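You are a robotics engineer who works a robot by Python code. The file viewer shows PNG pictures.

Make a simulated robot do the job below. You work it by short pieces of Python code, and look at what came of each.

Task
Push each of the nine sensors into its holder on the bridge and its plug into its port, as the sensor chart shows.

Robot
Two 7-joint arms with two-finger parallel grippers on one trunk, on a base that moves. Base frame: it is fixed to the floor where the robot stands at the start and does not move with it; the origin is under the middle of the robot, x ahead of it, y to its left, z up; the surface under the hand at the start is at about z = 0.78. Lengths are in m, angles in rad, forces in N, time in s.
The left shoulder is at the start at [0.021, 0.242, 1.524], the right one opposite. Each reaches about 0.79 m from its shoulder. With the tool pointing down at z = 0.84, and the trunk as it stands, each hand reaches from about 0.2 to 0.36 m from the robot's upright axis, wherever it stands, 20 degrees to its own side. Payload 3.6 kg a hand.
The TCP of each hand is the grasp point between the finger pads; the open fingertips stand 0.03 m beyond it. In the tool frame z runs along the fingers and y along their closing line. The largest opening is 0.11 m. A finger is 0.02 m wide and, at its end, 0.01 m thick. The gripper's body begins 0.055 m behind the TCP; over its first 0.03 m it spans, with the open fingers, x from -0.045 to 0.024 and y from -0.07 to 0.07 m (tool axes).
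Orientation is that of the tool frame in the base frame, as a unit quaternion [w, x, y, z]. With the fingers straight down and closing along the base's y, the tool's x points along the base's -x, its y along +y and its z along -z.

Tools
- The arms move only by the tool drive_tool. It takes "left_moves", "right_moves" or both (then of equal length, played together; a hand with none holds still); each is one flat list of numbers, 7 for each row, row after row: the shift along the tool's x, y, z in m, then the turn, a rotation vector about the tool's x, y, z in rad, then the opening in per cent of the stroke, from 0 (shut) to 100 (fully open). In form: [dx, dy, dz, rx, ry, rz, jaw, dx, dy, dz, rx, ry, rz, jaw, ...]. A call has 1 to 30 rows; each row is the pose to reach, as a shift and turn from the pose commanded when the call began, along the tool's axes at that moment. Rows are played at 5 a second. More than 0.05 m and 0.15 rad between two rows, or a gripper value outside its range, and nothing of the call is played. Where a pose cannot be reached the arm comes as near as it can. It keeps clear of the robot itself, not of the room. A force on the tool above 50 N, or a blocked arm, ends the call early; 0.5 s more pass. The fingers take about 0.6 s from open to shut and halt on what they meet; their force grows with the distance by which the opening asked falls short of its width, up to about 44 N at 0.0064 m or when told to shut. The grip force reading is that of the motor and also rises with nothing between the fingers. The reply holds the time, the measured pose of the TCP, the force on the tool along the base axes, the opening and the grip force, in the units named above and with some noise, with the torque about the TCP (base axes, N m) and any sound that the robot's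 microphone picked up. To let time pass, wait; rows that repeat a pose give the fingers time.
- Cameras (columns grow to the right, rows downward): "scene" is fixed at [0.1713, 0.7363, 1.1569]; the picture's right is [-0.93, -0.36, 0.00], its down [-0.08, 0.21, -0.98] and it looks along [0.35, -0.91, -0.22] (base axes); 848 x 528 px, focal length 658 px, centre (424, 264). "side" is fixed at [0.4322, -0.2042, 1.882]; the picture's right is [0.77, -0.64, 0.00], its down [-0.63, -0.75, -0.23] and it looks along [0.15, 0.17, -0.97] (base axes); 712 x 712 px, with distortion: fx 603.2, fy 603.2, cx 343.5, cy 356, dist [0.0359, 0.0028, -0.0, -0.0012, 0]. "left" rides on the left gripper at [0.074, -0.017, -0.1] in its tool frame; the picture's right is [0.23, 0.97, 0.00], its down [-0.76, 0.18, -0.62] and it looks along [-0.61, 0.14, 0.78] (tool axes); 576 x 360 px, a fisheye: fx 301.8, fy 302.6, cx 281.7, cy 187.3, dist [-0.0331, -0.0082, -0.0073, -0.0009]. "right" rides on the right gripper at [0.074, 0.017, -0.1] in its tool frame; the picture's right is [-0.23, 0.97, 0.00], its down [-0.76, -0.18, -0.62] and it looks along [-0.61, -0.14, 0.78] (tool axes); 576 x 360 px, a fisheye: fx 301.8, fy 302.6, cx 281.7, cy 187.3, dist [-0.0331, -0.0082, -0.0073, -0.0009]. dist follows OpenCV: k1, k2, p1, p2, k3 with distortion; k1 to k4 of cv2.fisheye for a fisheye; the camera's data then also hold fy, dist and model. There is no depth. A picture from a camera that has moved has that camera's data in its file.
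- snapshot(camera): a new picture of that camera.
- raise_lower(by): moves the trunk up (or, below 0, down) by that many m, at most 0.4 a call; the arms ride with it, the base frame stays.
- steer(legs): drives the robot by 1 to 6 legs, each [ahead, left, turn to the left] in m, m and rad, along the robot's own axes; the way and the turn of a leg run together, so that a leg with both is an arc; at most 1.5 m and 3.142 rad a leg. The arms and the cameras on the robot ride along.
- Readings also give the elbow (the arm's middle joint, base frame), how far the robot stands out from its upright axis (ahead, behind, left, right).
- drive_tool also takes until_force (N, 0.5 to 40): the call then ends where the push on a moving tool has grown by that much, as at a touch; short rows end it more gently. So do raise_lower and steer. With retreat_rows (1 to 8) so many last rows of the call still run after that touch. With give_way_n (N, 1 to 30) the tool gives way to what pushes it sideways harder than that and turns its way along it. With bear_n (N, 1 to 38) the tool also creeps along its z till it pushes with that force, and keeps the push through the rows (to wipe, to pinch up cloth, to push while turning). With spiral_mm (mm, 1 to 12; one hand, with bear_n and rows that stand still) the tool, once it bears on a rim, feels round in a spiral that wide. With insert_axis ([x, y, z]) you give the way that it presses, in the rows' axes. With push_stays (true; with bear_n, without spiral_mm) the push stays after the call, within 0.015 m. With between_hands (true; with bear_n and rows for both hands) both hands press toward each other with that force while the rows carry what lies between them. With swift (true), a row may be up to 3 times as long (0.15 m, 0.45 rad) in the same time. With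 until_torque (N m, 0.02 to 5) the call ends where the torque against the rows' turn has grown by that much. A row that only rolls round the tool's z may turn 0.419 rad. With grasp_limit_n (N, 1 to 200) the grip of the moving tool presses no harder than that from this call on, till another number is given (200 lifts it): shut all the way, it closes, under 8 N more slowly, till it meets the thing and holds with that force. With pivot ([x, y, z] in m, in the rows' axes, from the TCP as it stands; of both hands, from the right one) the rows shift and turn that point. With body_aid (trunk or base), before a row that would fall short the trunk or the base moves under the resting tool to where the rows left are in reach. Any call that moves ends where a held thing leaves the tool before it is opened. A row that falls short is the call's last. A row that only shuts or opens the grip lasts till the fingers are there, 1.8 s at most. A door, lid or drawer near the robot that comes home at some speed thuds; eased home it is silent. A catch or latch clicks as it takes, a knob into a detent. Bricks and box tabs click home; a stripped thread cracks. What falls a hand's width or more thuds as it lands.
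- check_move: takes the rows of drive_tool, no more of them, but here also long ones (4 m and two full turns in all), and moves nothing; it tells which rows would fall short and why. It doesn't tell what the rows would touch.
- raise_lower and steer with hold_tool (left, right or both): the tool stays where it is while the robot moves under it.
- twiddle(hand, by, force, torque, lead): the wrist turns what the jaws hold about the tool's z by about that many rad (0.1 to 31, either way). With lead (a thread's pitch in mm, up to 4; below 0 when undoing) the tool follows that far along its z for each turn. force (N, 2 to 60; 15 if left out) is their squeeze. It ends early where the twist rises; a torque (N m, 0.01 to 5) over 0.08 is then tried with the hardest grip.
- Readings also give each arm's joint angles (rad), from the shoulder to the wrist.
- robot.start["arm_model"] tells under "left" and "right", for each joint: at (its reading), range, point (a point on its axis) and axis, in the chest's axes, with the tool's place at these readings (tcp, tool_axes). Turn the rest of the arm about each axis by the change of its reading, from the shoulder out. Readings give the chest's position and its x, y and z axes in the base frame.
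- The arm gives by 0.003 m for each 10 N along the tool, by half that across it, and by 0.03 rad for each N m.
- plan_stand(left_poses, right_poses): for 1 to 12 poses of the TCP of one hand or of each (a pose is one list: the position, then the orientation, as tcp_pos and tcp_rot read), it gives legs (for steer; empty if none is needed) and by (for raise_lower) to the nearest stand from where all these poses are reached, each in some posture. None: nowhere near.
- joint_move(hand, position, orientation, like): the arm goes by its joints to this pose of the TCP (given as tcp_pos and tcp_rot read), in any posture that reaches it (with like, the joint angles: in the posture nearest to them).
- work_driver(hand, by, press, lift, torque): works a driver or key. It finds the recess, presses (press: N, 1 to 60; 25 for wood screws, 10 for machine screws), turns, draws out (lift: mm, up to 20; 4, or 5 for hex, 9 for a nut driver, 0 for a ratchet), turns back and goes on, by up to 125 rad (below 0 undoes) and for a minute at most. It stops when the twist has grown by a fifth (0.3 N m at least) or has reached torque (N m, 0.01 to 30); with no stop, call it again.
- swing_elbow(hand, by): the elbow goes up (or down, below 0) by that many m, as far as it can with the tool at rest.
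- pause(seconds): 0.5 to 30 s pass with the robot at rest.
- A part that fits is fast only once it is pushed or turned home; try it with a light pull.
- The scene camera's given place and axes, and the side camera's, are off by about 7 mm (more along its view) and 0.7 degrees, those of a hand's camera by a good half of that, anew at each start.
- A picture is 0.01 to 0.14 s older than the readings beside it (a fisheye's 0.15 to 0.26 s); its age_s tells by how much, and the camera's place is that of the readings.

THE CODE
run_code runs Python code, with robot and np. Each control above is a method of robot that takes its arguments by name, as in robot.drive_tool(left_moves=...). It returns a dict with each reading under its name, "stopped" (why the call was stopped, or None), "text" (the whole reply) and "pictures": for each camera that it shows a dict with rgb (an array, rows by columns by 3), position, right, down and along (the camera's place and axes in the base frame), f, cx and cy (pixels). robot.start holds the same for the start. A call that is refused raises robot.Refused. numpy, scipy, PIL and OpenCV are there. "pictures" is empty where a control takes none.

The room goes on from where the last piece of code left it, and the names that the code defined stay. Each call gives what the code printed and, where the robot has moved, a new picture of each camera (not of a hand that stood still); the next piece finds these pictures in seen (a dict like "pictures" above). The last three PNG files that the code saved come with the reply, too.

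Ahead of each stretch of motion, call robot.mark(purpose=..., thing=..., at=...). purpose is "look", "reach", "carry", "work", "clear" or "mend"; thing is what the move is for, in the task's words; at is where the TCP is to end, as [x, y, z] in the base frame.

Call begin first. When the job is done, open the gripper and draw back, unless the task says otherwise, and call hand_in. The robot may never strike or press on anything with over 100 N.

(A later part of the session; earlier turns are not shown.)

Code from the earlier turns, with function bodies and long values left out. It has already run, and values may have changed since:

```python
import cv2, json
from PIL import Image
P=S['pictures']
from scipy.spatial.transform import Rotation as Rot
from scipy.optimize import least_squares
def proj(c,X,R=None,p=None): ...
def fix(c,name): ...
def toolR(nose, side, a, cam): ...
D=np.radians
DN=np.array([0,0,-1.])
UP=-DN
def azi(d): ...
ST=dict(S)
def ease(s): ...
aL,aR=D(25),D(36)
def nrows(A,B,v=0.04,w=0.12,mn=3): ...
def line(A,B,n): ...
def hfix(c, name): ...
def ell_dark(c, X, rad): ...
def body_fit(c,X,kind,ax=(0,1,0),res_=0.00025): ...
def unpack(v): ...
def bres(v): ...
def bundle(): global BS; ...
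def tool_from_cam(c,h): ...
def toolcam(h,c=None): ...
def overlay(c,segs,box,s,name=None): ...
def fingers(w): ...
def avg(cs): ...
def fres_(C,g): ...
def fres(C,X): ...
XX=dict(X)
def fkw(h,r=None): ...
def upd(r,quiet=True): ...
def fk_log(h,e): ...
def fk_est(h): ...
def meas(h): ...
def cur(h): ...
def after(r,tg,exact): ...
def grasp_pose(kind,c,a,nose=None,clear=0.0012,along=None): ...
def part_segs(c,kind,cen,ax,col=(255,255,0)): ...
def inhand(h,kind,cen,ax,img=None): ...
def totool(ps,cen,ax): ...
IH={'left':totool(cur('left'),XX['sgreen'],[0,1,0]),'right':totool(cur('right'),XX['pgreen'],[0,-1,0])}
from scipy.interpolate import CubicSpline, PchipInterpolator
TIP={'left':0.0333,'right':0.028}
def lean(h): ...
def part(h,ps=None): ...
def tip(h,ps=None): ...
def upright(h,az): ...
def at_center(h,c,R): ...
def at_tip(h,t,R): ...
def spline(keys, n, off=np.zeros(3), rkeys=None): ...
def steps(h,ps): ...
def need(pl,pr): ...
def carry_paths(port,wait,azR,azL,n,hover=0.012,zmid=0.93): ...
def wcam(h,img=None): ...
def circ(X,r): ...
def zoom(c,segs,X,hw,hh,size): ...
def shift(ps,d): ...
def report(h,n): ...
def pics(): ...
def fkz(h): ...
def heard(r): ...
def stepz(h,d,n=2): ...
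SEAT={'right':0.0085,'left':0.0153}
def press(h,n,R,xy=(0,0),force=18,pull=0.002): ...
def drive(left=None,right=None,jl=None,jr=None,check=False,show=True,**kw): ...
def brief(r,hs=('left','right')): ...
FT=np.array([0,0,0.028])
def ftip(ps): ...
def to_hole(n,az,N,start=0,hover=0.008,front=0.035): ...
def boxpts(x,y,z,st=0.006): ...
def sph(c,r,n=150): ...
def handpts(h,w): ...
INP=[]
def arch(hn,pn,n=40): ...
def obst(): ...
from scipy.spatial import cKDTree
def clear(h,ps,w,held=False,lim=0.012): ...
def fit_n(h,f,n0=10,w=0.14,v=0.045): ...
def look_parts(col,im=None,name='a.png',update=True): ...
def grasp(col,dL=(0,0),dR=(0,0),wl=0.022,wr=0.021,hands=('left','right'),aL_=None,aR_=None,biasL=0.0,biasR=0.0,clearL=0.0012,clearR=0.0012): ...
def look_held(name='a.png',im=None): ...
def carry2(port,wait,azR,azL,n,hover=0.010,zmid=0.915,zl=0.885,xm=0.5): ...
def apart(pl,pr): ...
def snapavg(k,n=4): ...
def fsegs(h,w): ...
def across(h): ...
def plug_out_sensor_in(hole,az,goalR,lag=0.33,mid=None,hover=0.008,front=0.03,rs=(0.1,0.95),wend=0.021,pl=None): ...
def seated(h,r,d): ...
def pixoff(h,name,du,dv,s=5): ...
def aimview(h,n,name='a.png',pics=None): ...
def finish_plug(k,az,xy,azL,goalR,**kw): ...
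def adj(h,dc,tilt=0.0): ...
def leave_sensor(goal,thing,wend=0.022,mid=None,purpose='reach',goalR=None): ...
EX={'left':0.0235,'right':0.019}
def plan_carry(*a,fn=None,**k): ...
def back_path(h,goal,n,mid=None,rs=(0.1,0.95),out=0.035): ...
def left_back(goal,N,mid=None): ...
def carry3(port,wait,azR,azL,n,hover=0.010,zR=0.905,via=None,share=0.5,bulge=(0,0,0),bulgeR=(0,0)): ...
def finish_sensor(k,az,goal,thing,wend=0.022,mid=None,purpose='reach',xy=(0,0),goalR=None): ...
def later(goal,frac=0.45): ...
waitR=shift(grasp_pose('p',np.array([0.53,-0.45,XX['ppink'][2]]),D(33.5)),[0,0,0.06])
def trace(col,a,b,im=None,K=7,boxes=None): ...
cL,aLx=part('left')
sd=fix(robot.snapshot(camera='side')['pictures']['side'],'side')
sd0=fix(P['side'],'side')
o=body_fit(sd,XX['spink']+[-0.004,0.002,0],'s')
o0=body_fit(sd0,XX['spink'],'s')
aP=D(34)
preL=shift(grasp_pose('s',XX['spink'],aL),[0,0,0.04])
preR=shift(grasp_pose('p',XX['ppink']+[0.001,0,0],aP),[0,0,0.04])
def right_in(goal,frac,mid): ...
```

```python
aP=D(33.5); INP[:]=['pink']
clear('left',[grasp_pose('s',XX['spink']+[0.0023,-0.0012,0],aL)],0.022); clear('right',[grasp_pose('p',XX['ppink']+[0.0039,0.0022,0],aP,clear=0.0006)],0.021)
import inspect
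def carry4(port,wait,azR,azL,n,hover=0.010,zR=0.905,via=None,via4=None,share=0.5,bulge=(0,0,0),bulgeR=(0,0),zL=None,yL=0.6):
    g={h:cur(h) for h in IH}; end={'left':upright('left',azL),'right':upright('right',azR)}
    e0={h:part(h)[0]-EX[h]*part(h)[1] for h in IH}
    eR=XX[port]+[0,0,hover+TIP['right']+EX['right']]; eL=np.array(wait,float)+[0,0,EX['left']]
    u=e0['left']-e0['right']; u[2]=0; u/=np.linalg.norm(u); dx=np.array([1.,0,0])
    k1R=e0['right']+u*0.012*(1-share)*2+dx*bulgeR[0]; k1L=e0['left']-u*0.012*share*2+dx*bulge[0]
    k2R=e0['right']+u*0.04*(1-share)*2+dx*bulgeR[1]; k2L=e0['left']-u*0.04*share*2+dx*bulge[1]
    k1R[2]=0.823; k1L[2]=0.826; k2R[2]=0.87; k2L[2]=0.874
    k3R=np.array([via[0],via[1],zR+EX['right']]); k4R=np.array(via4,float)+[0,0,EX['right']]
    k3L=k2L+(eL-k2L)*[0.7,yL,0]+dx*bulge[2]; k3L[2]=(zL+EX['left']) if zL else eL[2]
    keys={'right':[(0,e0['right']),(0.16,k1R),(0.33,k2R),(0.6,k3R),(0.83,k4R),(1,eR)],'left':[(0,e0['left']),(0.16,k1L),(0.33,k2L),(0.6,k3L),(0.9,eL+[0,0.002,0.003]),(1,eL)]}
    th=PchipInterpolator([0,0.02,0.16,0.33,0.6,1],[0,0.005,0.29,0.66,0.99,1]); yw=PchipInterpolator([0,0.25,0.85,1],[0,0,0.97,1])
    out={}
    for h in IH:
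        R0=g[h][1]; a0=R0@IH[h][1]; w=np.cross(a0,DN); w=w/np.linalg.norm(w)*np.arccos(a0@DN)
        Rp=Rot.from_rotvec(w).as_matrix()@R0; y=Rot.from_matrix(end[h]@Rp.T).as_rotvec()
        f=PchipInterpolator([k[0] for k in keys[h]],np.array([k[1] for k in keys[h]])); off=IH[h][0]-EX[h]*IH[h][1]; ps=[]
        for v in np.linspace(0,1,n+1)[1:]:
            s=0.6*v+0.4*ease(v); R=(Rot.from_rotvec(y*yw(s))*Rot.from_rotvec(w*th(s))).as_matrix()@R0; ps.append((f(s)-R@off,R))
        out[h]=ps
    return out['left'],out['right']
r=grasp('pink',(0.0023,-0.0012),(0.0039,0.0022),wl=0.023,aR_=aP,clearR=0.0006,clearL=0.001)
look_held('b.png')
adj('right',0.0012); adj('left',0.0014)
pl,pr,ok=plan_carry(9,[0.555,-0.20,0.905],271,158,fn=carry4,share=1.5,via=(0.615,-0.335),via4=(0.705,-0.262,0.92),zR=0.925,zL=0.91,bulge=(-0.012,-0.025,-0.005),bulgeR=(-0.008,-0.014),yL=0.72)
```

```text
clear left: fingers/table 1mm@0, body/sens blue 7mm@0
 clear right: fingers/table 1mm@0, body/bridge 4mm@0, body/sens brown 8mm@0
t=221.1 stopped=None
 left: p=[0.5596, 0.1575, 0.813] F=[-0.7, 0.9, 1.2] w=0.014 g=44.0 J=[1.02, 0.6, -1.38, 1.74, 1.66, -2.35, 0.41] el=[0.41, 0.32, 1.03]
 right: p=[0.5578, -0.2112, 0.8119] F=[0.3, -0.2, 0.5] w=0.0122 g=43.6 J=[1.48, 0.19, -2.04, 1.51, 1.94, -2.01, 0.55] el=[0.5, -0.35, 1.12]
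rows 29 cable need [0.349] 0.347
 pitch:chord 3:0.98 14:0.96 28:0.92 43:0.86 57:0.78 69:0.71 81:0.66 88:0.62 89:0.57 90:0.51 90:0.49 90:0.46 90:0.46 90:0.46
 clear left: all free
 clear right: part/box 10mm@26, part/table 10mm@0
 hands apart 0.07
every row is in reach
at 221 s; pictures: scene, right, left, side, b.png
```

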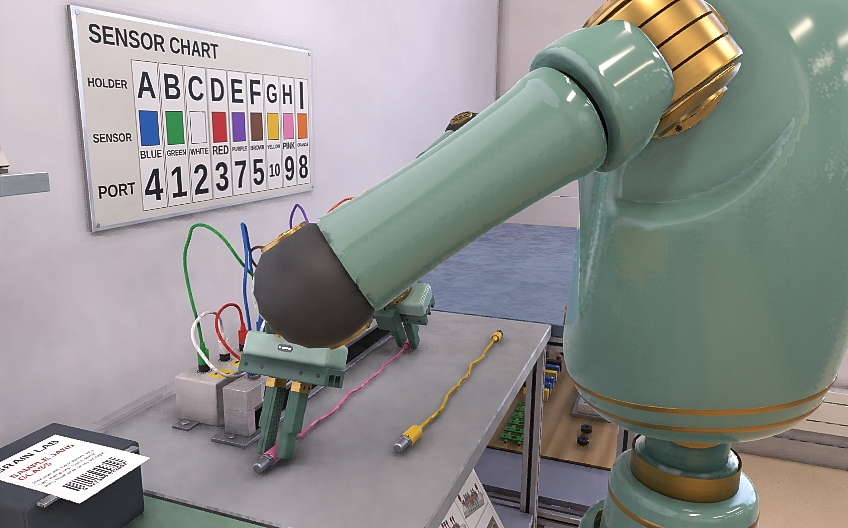

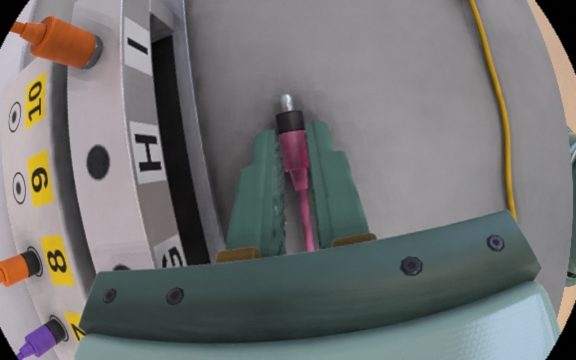

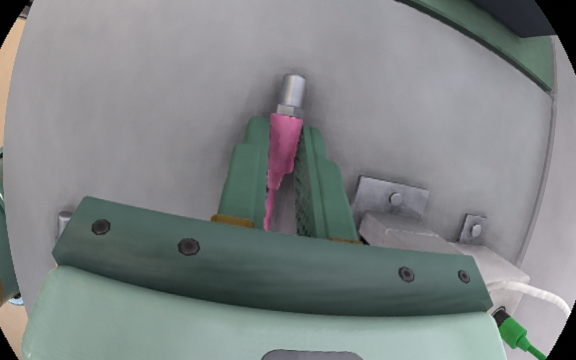

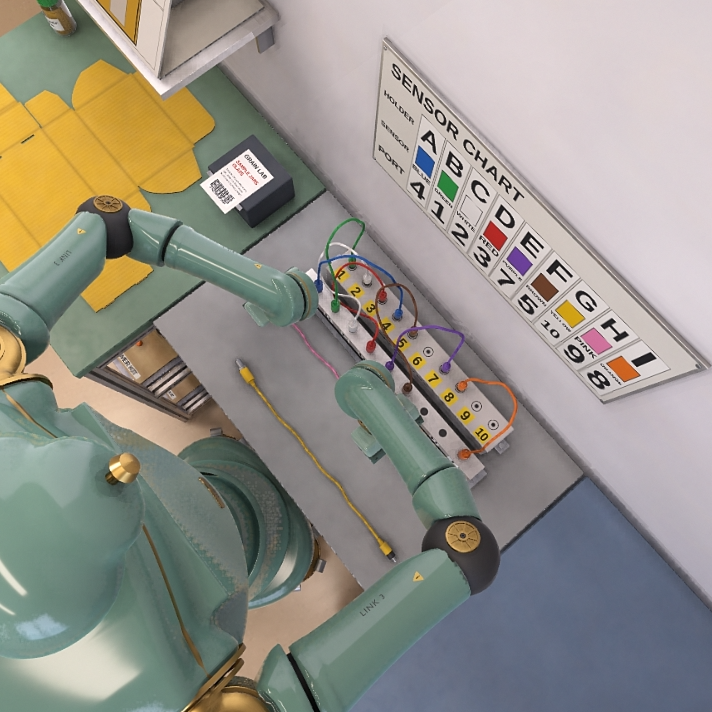

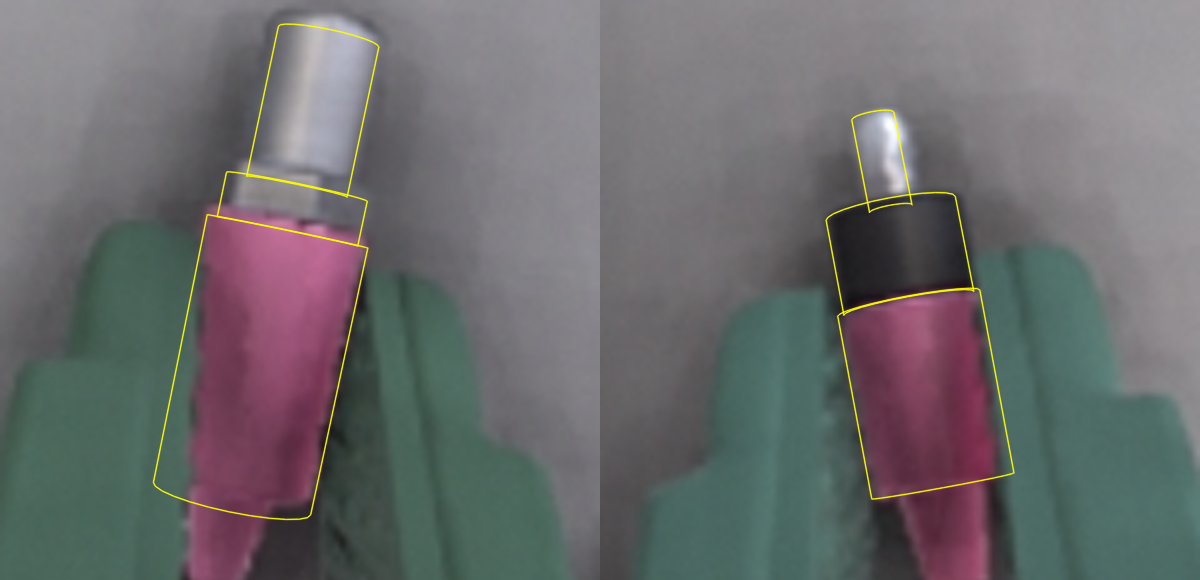

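```python
IH['left']=(IH['left'][0]+0.0012*IH['left'][1],IH['left'][1])
robot.mark(purpose='carry',thing='pink plug to port 9',at=list(pr[-1][0]))
r=drive(pl,pr); aimview('right',9,pics=pics())
_=clear('right',[at_tip('right',XX[9]-[0,0,SEAT['right']],upright('right',271))],0.014,lim=0.03)
```

```text
t=228.2 stopped=None
 left: p=[0.5326, -0.1918, 0.9164] F=[-0.5, -0.8, -1.1] w=0.014 g=43.8 J=[0.27, -0.09, -1.08, 1.88, -0.27, -1.35, 1.11] el=[0.25, 0.12, 0.89]
 right: p=[0.7084, -0.2648, 0.8863] F=[0.5, -1.2, 0.1] w=0.0121 g=43.8 J=[1.11, 0.58, -1.05, 0.89, 2.55, -1.54, -1.16] el=[0.43, -0.46, 1.06]
tip - hole [-0.2 -0.4  9.4] axis [-8.e-04  2.e-04 -1.e+00]
 clear right: fingers/box 6mm@0, wrist/wall 25mm@0, body/arch orange 25mm@0, body/wall 29mm@0
at 228 s; pictures: scene, right, left, side, a.png
```

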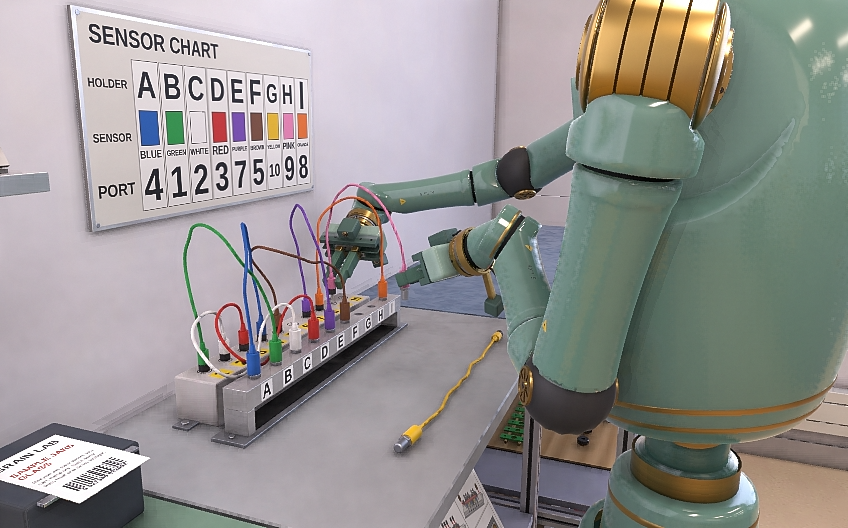

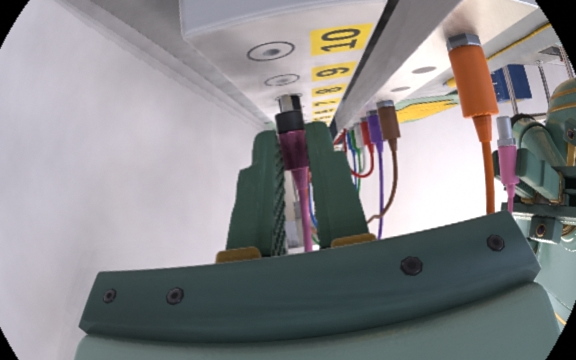

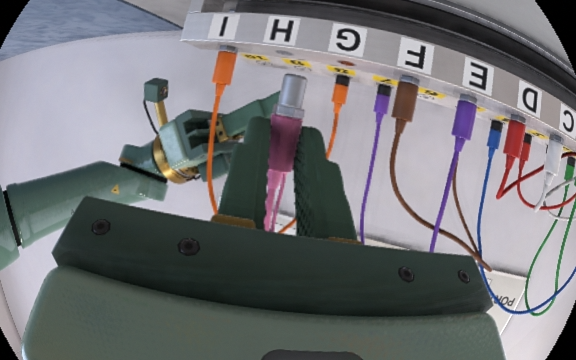

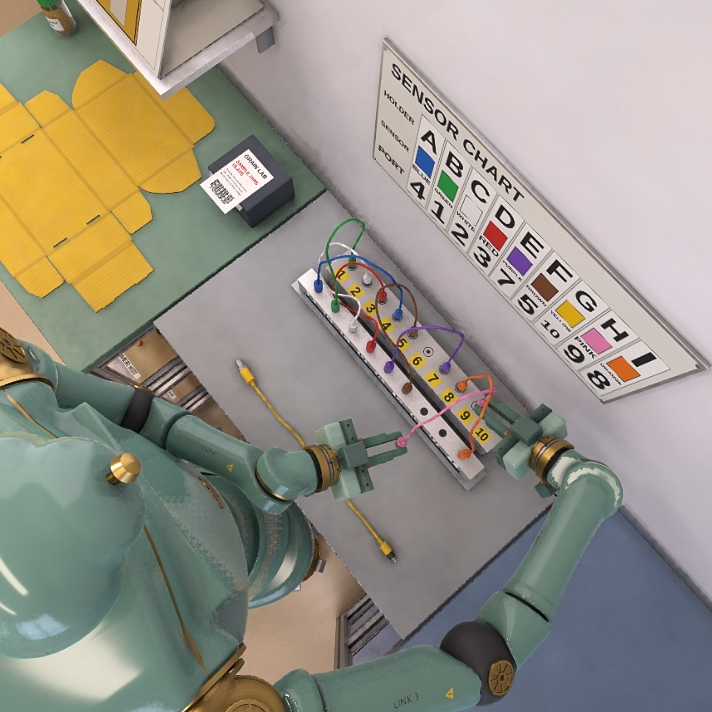

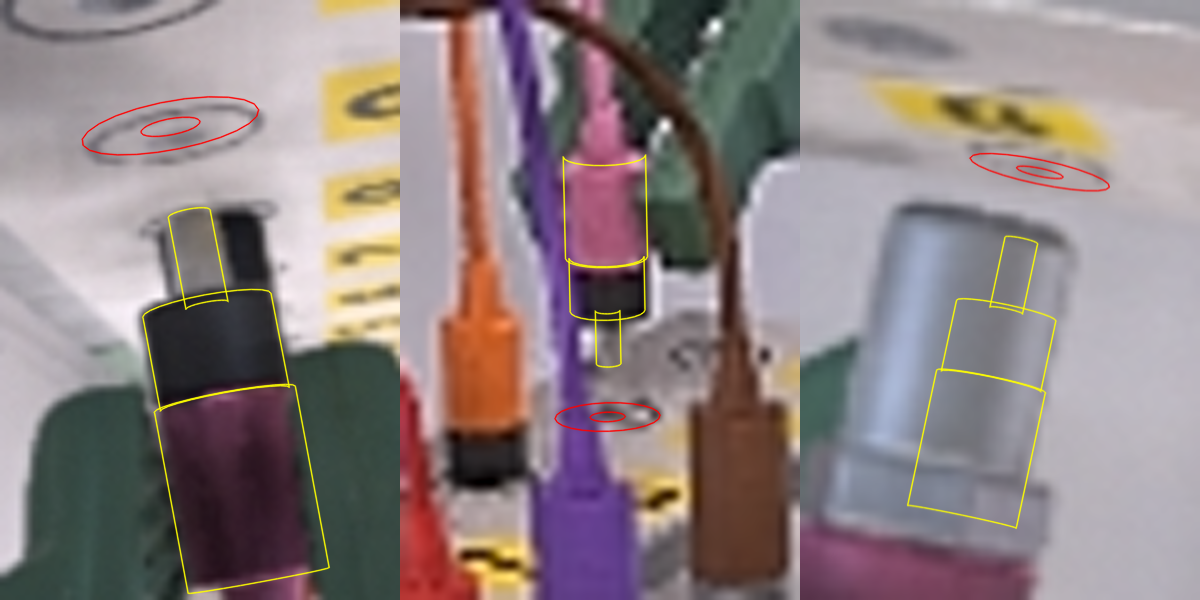

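```python
waitR=shift(grasp_pose('p',np.array([0.47,-0.43,XX['pyellow'][2]]),aR),[0,0,0.055])
finish_plug(7,271,(0.0,0.0),160,waitR,lag=0.35,mid=[(0.45,[0.685,-0.375,0.905]),(0.78,[0.55,-0.43,0.875])],rs=(0.15,0.95))
```

```text
press right 9: t=231.0 stop=None F=[-1.6, 0.4, -2.8] T=[-0.02, 0.08, 0.01] w=0.0121 tip-hole=[-0.8 -0.6 -9.4] ['heard: snap']
rows 21 (np.float64(0.008426125978304925), np.float64(0.003795500636173233))
 clear left: part/bridge 8mm@20
 clear right: fingers/box 11mm@0
 hands apart 0.033
every row is in reach
t=235.9 stopped=None
 left: p=[0.6068, -0.2258, 0.8967] F=[-0.4, 0.6, 0.3] w=0.014 g=44.1 J=[0.53, -0.17, -1.1, 1.52, -0.22, -1.25, 1.28] el=[0.32, 0.09, 0.93]
 right: p=[0.4721, -0.4158, 0.8694] F=[0.2, 0.1, -0.4] w=0.0215 g=0.1 J=[1.38, 0.99, -1.86, 2.2, 1.78, -2.34, 0.61] el=[0.38, -0.56, 1.13]
tip - hole [ 0.1 -0.   8.2] axis [-0.e+00  1.e-04 -1.e+00]
at 236 s; pictures: scene, right, left, side, b.png, a.png
```

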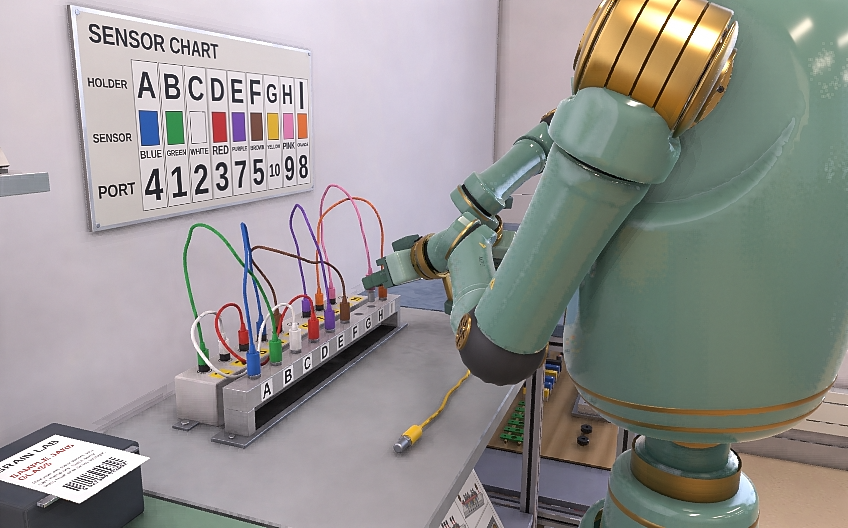

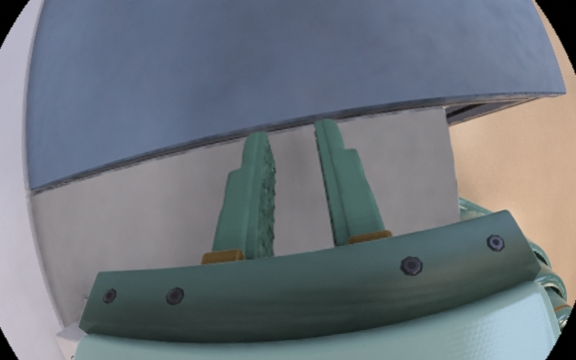

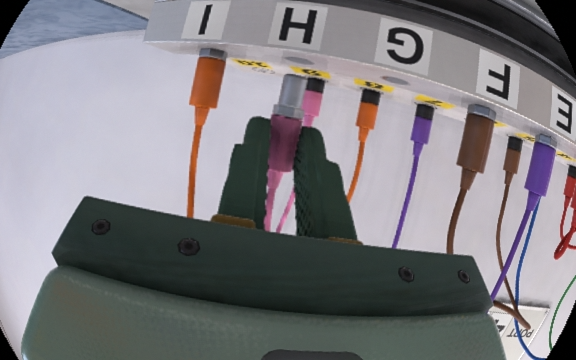

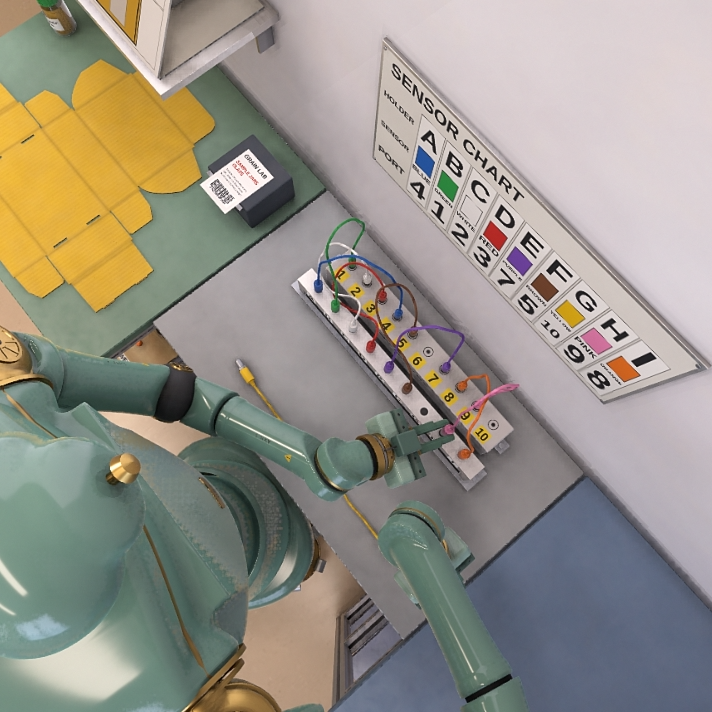

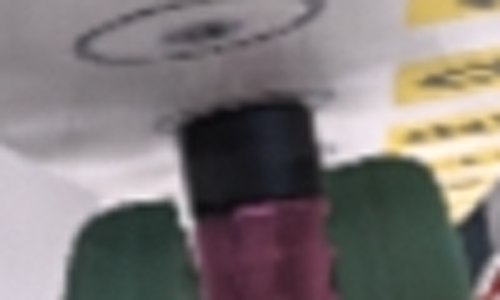

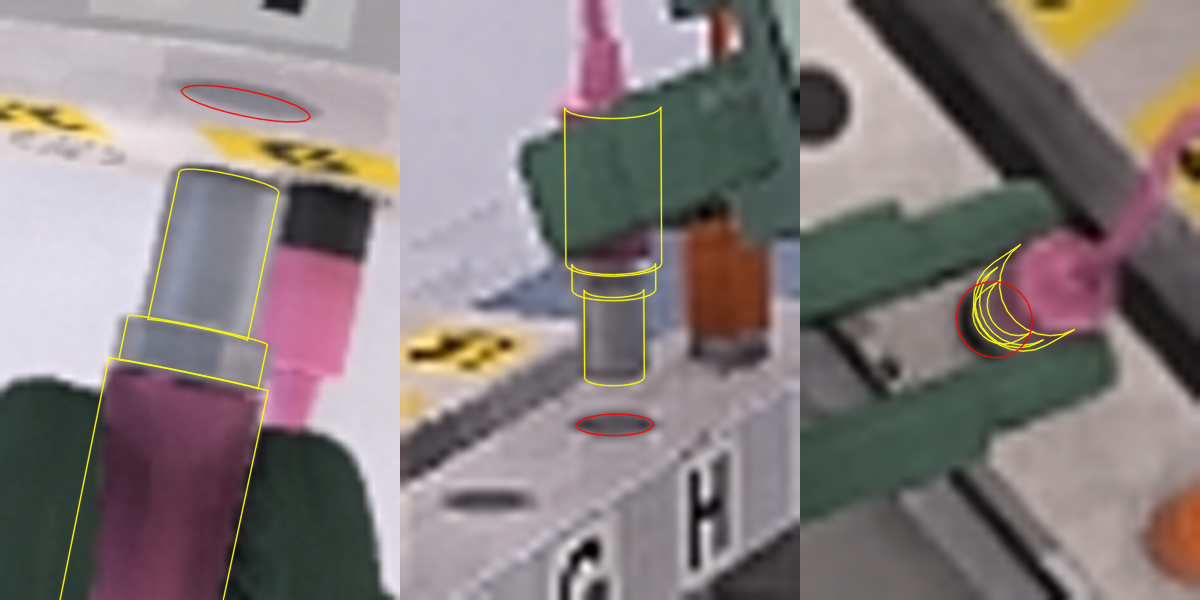

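```python
adj('left',0.0004)
preL=shift(grasp_pose('s',XX['syellow'],aL),[0,0,0.04]); preR=shift(grasp_pose('p',XX['pyellow'],aR),[0,0,0.04])
if finish_sensor(7,160,preL,'yellow sensor and its plug',mid=[(0.55,[0.51,-0.07,0.868])],goalR=later(preR,0.55)): look_parts('yellow')
```

```text
press left H: t=238.9 stop=None F=[-1.6, 1.8, -2.6] T=[0.05, -0.05, 0.04] w=0.014 tip-hole=[  0.5  -0.3 -15. ] ['heard: snap']
 clear left: fingers/sens pink 3mm@1, fingers/arch pink 10mm@1, fingers/bridge 11mm@0
 clear right: all free
(np.float64(0.015510960908352425), np.float64(0.0008191590122297277))
 hands apart 0.029
every row is in reach
t=245.4 stopped=None
 left: p=[0.4307, 0.0596, 0.8549] F=[0.6, -0.4, -0.3] w=0.0222 g=0.0 J=[1.4, 0.36, -1.92, 2.1, 1.98, -2.2, 1.05] el=[0.48, 0.26, 1.11]
 right: p=[0.4315, -0.3103, 0.8538] F=[0.3, 0.3, 0.1] w=0.0215 g=0.1 J=[1.43, 0.6, -2.02, 2.2, 1.99, -2.37, 1.05] el=[0.45, -0.47, 1.12]
left seen - expected [0.6 7.6 0. ] area 412
right seen - expected [0.  5.1 0. ] area 246
at 245 s; pictures: scene, right, left, side, b.png, a.png
```

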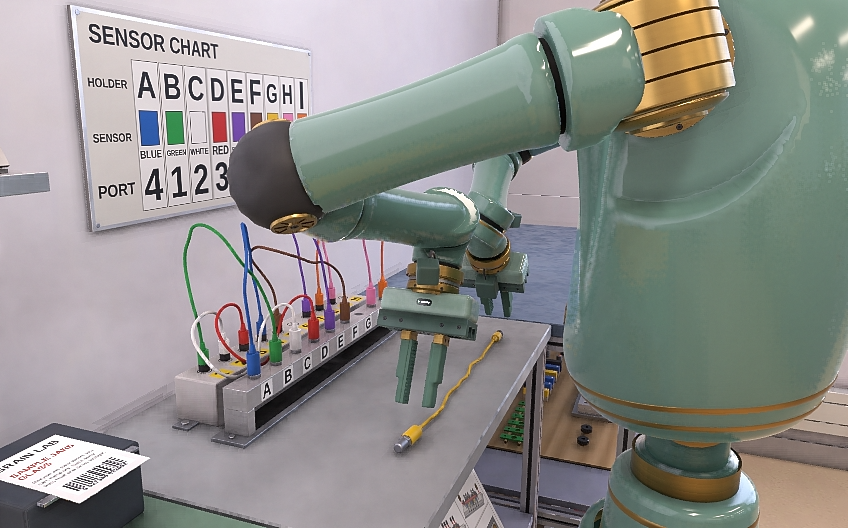

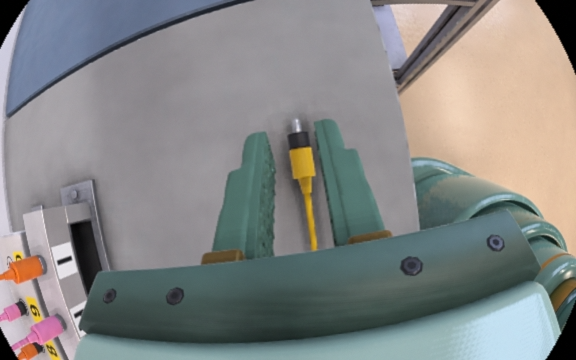

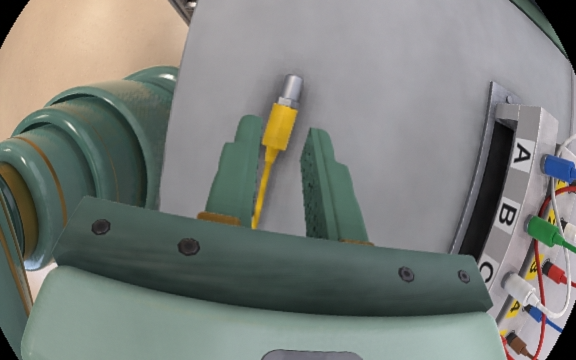

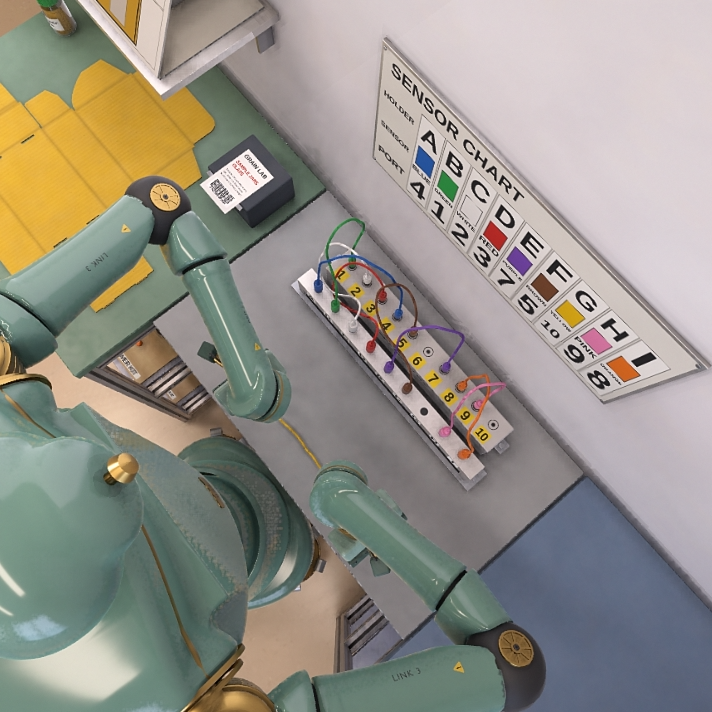

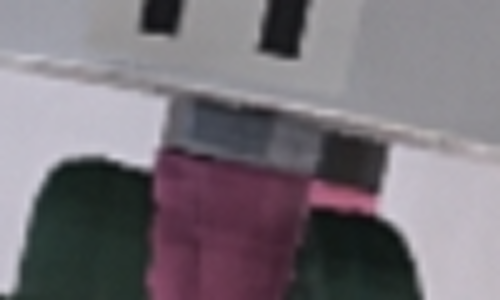

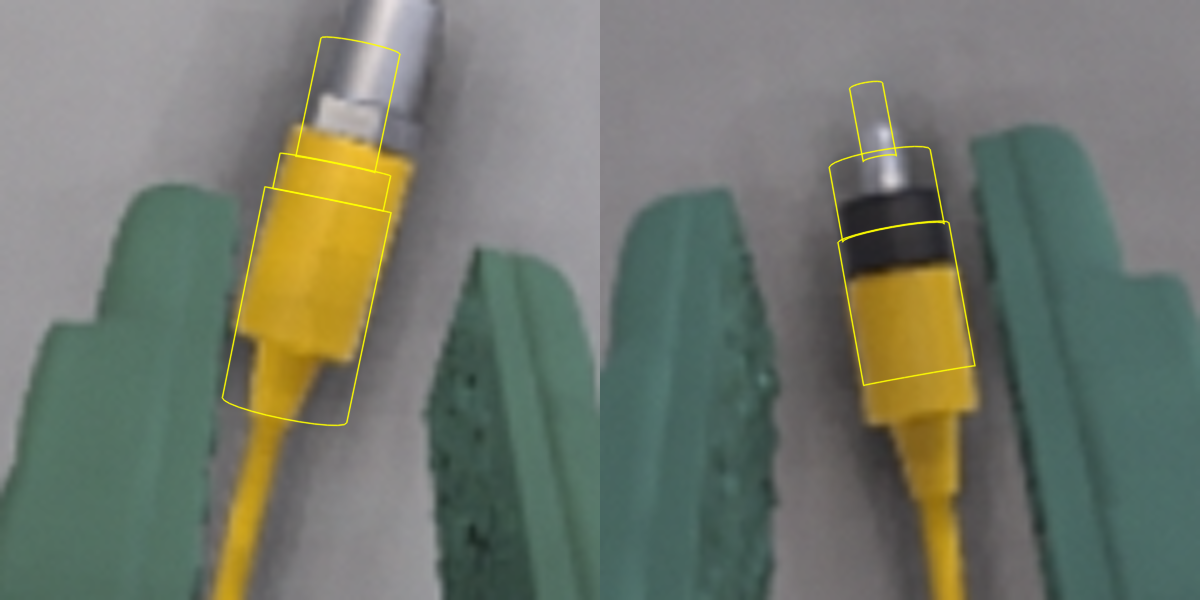

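```python
r=grasp('yellow',(0.0006,0.0076),(0.0,0.0051),wl=0.025,clearR=0.0006,clearL=0.001)
look_held('b.png')
adj('right',0.0012); adj('left',0.0016)
pl,pr,ok=plan_carry(10,[0.555,-0.18,0.915],266,160,fn=carry4,share=1.1,via=(0.585,-0.35),via4=(0.70,-0.305,0.92),zR=0.925,zL=0.915,bulge=(0.004,0.015,0),bulgeR=(0.004,0.022),yL=0.62)
if ok and 0.0135<ST['left_width']<0.0155 and 0.0115<ST['right_width']<0.0135:
    robot.mark(purpose='carry',thing='yellow plug to port 10',at=list(pr[-1][0]))
    r=drive(pl,pr); aimview('right',10,pics=pics())
```

```text
t=247.3 stopped=None
 left: p=[0.433, 0.0665, 0.815] F=[-1.9, -0.3, -0.1] w=0.0145 g=44.3 J=[1.3, 0.39, -1.92, 2.02, 1.84, -2.16, 0.96] el=[0.47, 0.26, 1.08]
 right: p=[0.4314, -0.3055, 0.8145] F=[0.0, 0.3, 0.2] w=0.0125 g=44.3 J=[1.3, 0.57, -2.0, 2.09, 1.87, -2.34, 1.0] el=[0.45, -0.46, 1.08]
rows 29 cable need [0.353] 0.351
 pitch:chord 3:1.00 14:0.97 28:0.93 43:0.87 57:0.79 69:0.74 81:0.70 88:0.68 89:0.65 90:0.61 90:0.58 90:0.55 90:0.54 90:0.53
 clear left: all free
 clear right: part/box 10mm@26, part/table 10mm@0
 hands apart 0.067
every row is in reach
t=254.5 stopped=None
 left: p=[0.5292, -0.1732, 0.9236] F=[-0.2, -0.1, -0.3] w=0.0145 g=44.1 J=[0.26, -0.06, -1.07, 1.95, -0.26, -1.4, 1.12] el=[0.25, 0.12, 0.89]
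 right: p=[0.7033, -0.3034, 0.8906] F=[0.8, 0.3, 0.3] w=0.0125 g=43.8 J=[1.12, 0.71, -1.13, 1.01, 2.56, -1.43, -1.15] el=[0.42, -0.5, 1.07]
tip - hole [-0.7  0.5 10.3] axis [ 6.e-04  1.e-04 -1.e+00]
at 254 s; pictures: scene, right, left, side, b.png, a.png
```

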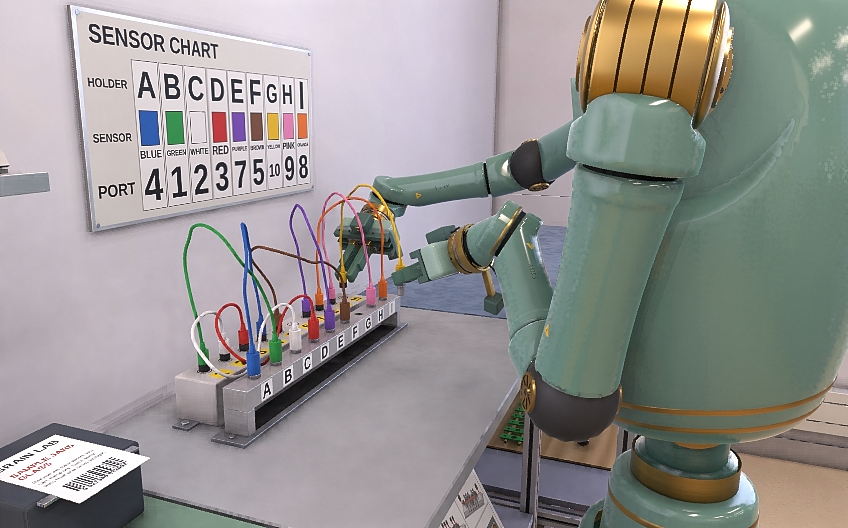

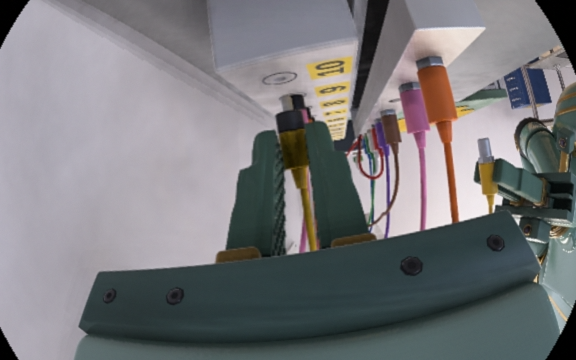

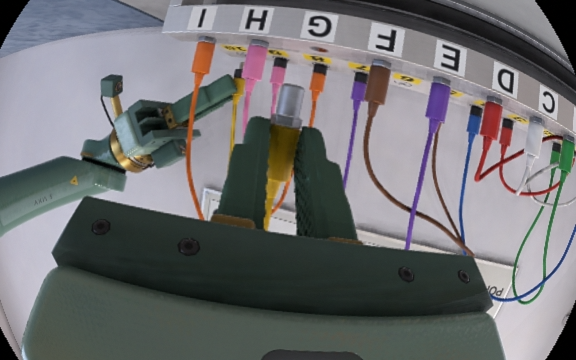

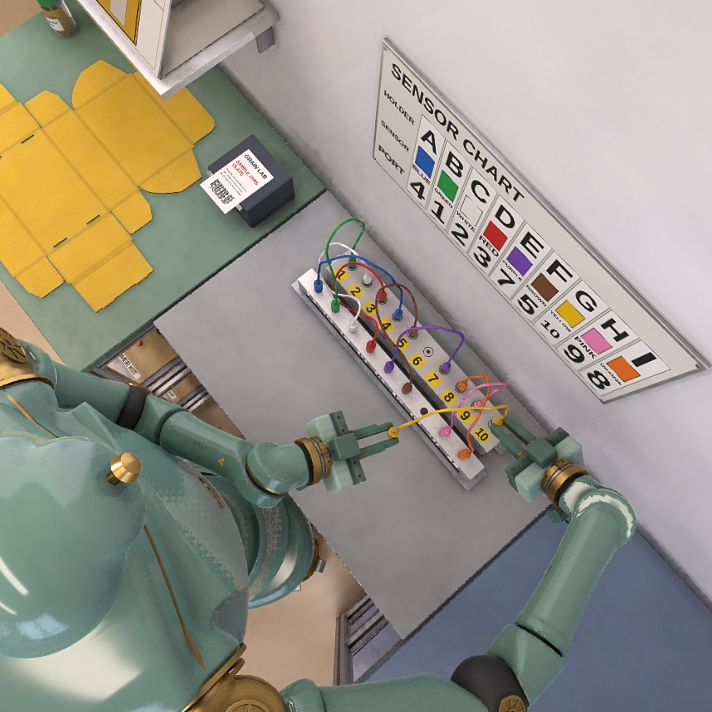

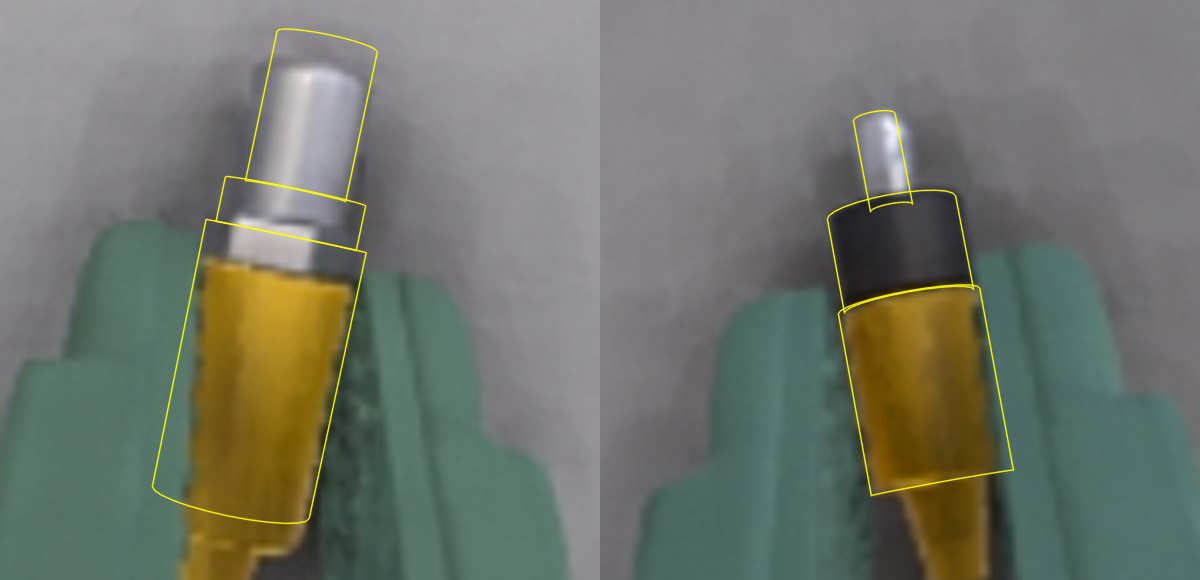

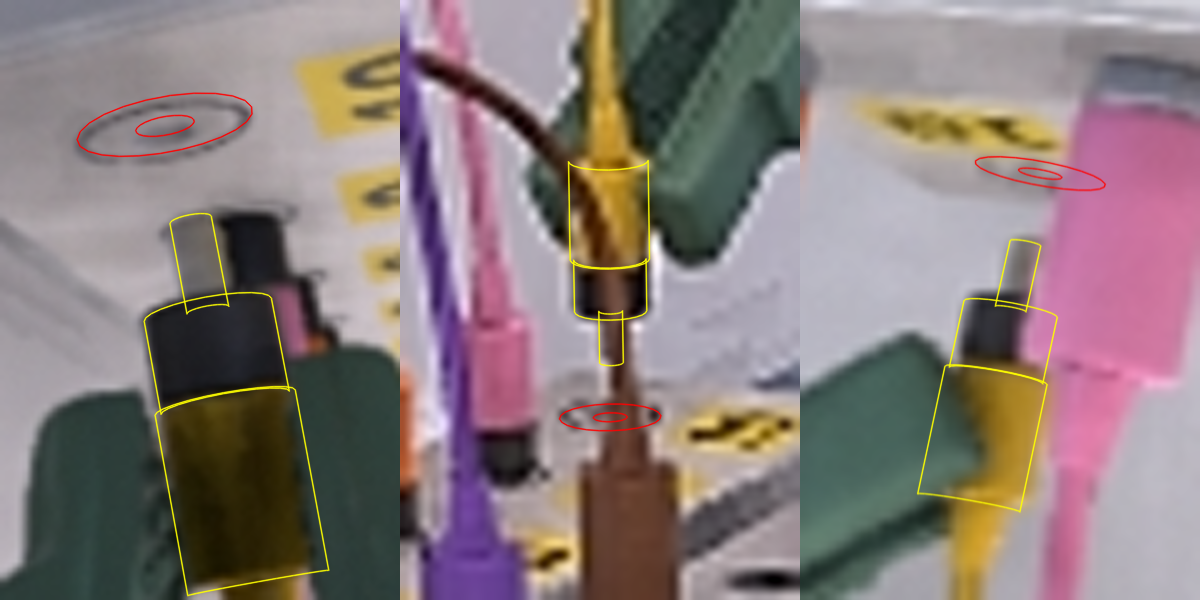

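```python
IH['left']=(IH['left'][0]-0.0034*IH['left'][1],IH['left'][1])
Rrest=toolR(DN,azi(245),D(50),1); restR=(np.array([0.585,-0.47,0.95]),Rrest)
finish_plug(8,266,(0.0,0.0),162,restR,lag=0.3,mid=[(0.55,[0.67,-0.39,0.905])],rs=(0.15,0.95),wend=0.05)
```

```text
press right 10: t=257.4 stop=None F=[-1.0, -0.5, -2.6] T=[-0.05, 0.0, 0.0] w=0.0125 tip-hole=[-0.  -1.5 -8.5] ['heard: snap']
rows 13 (np.float64(0.010464243354370368), np.float64(0.005559699824109614))
 clear left: part/bridge 8mm@12
 clear right: all free
 hands apart 0.164
every row is in reach
t=260.7 stopped=None
 left: p=[0.6059, -0.1792, 0.8889] F=[-0.2, -0.5, 0.0] w=0.0145 g=43.7 J=[0.42, -0.09, -1.0, 1.66, -0.26, -1.22, 1.18] el=[0.3, 0.12, 0.91]
 right: p=[0.586, -0.4704, 0.9504] F=[0.8, -0.4, -0.4] w=0.0504 g=0.0 J=[0.92, 1.43, -1.03, 1.68, 2.42, -1.14, -0.87] el=[0.25, -0.62, 1.17]
tip - hole [ 0.2 -0.5  8.2] axis [-5.e-04  3.e-04 -1.e+00]
at 261 s; pictures: scene, right, left, side, b.png, a.png
```

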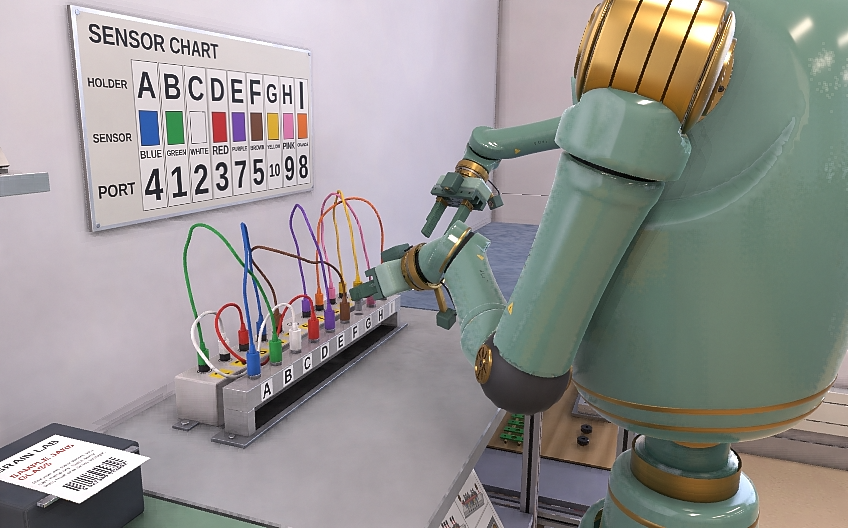

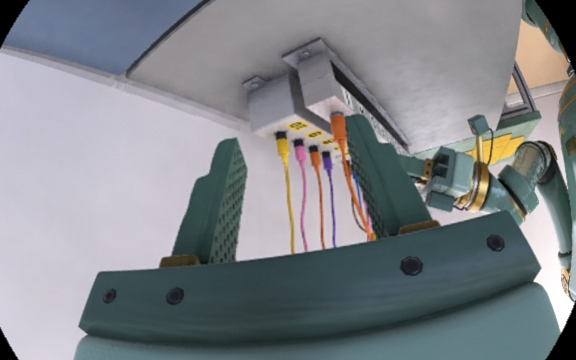

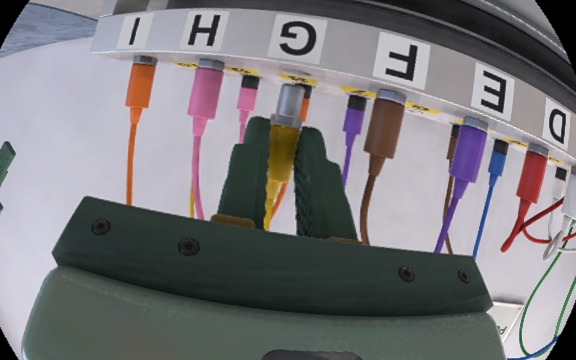

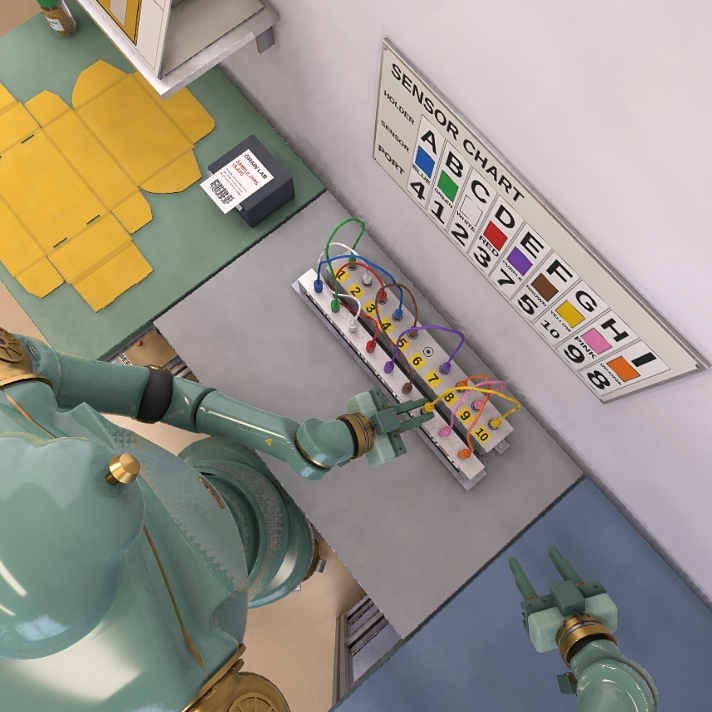

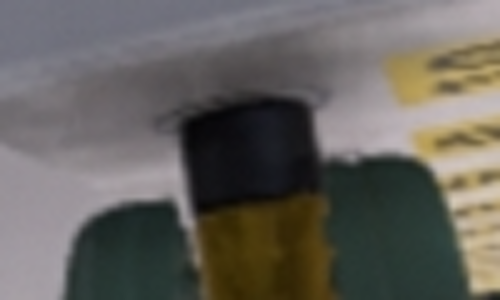

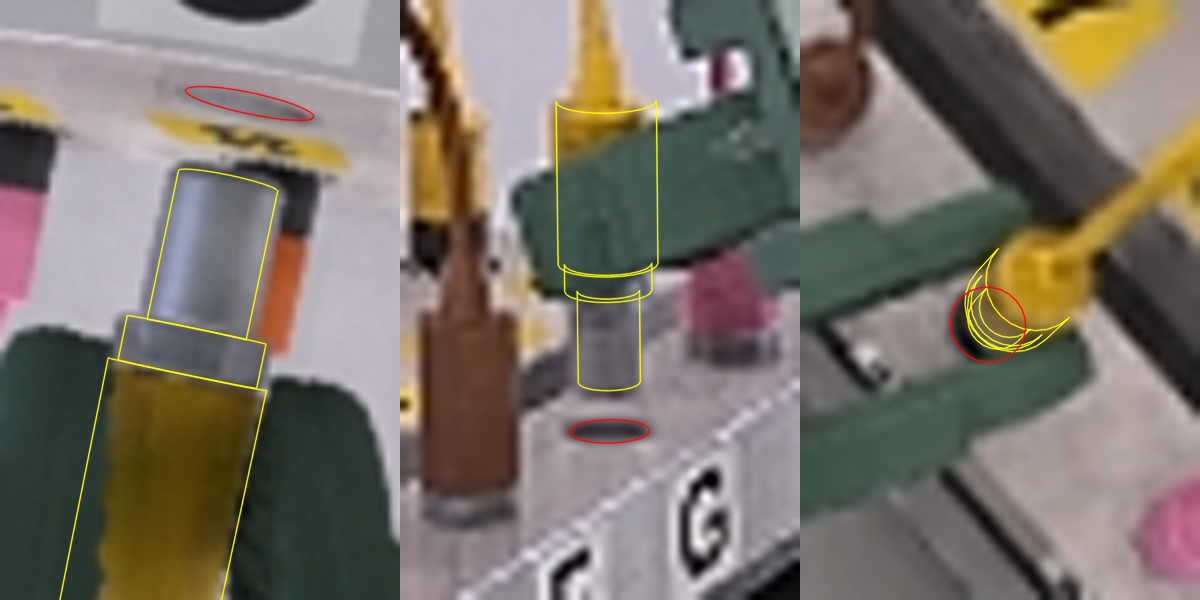

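```python
adj('left',0.0005)
if finish_sensor(8,162,None,None,xy=(0,-0.0002)):
    A=cur('left'); goal=(np.array([0.505,-0.085,0.915]),toolR(DN,azi(155),D(30),1)); a=ftip(A)
    pl=[A]+spline([(0,a),(0.35,a-0.04*A[1][:,2]+[0,0,0.006]),(1,ftip(goal))],9,FT,[(0,A[1]),(0.3,A[1]),(1,goal[1])])
    jl=[0.026]*5+[0.04,0.07,0.1,0.11,0.11]
    o=clear('left',pl[1:],jl[1:]); print(steps('left',pl)); t=drive(pl,None,jl,check=True)
    if 'every row' in t and min([v[0] for v in o.values()]+[1])>0.002:
        robot.mark(purpose='clear',thing='yellow sensor',at=list(goal[0])); drive(pl,None,jl)
```

```text
press left G: t=263.8 stop=None F=[-1.3, -0.9, -5.5] T=[0.07, 0.12, 0.0] w=0.0145 tip-hole=[ -0.4  -0.5 -15.1] ['heard: snap']
 clear left: fingers/sens yellow 3mm@0, fingers/bridge 7mm@0
(np.float64(0.022381776567616366), np.float64(0.028962792591022572))
every row is in reach
t=268.2 stopped=None
 left: p=[0.5047, -0.0844, 0.9165] F=[-0.3, 0.1, 0.5] w=0.1101 g=0.1 J=[1.11, 0.39, -1.83, 2.26, 0.38, -1.84, 2.11] el=[0.44, 0.26, 1.03]
at 268 s; pictures: scene, left, side, b.png
```

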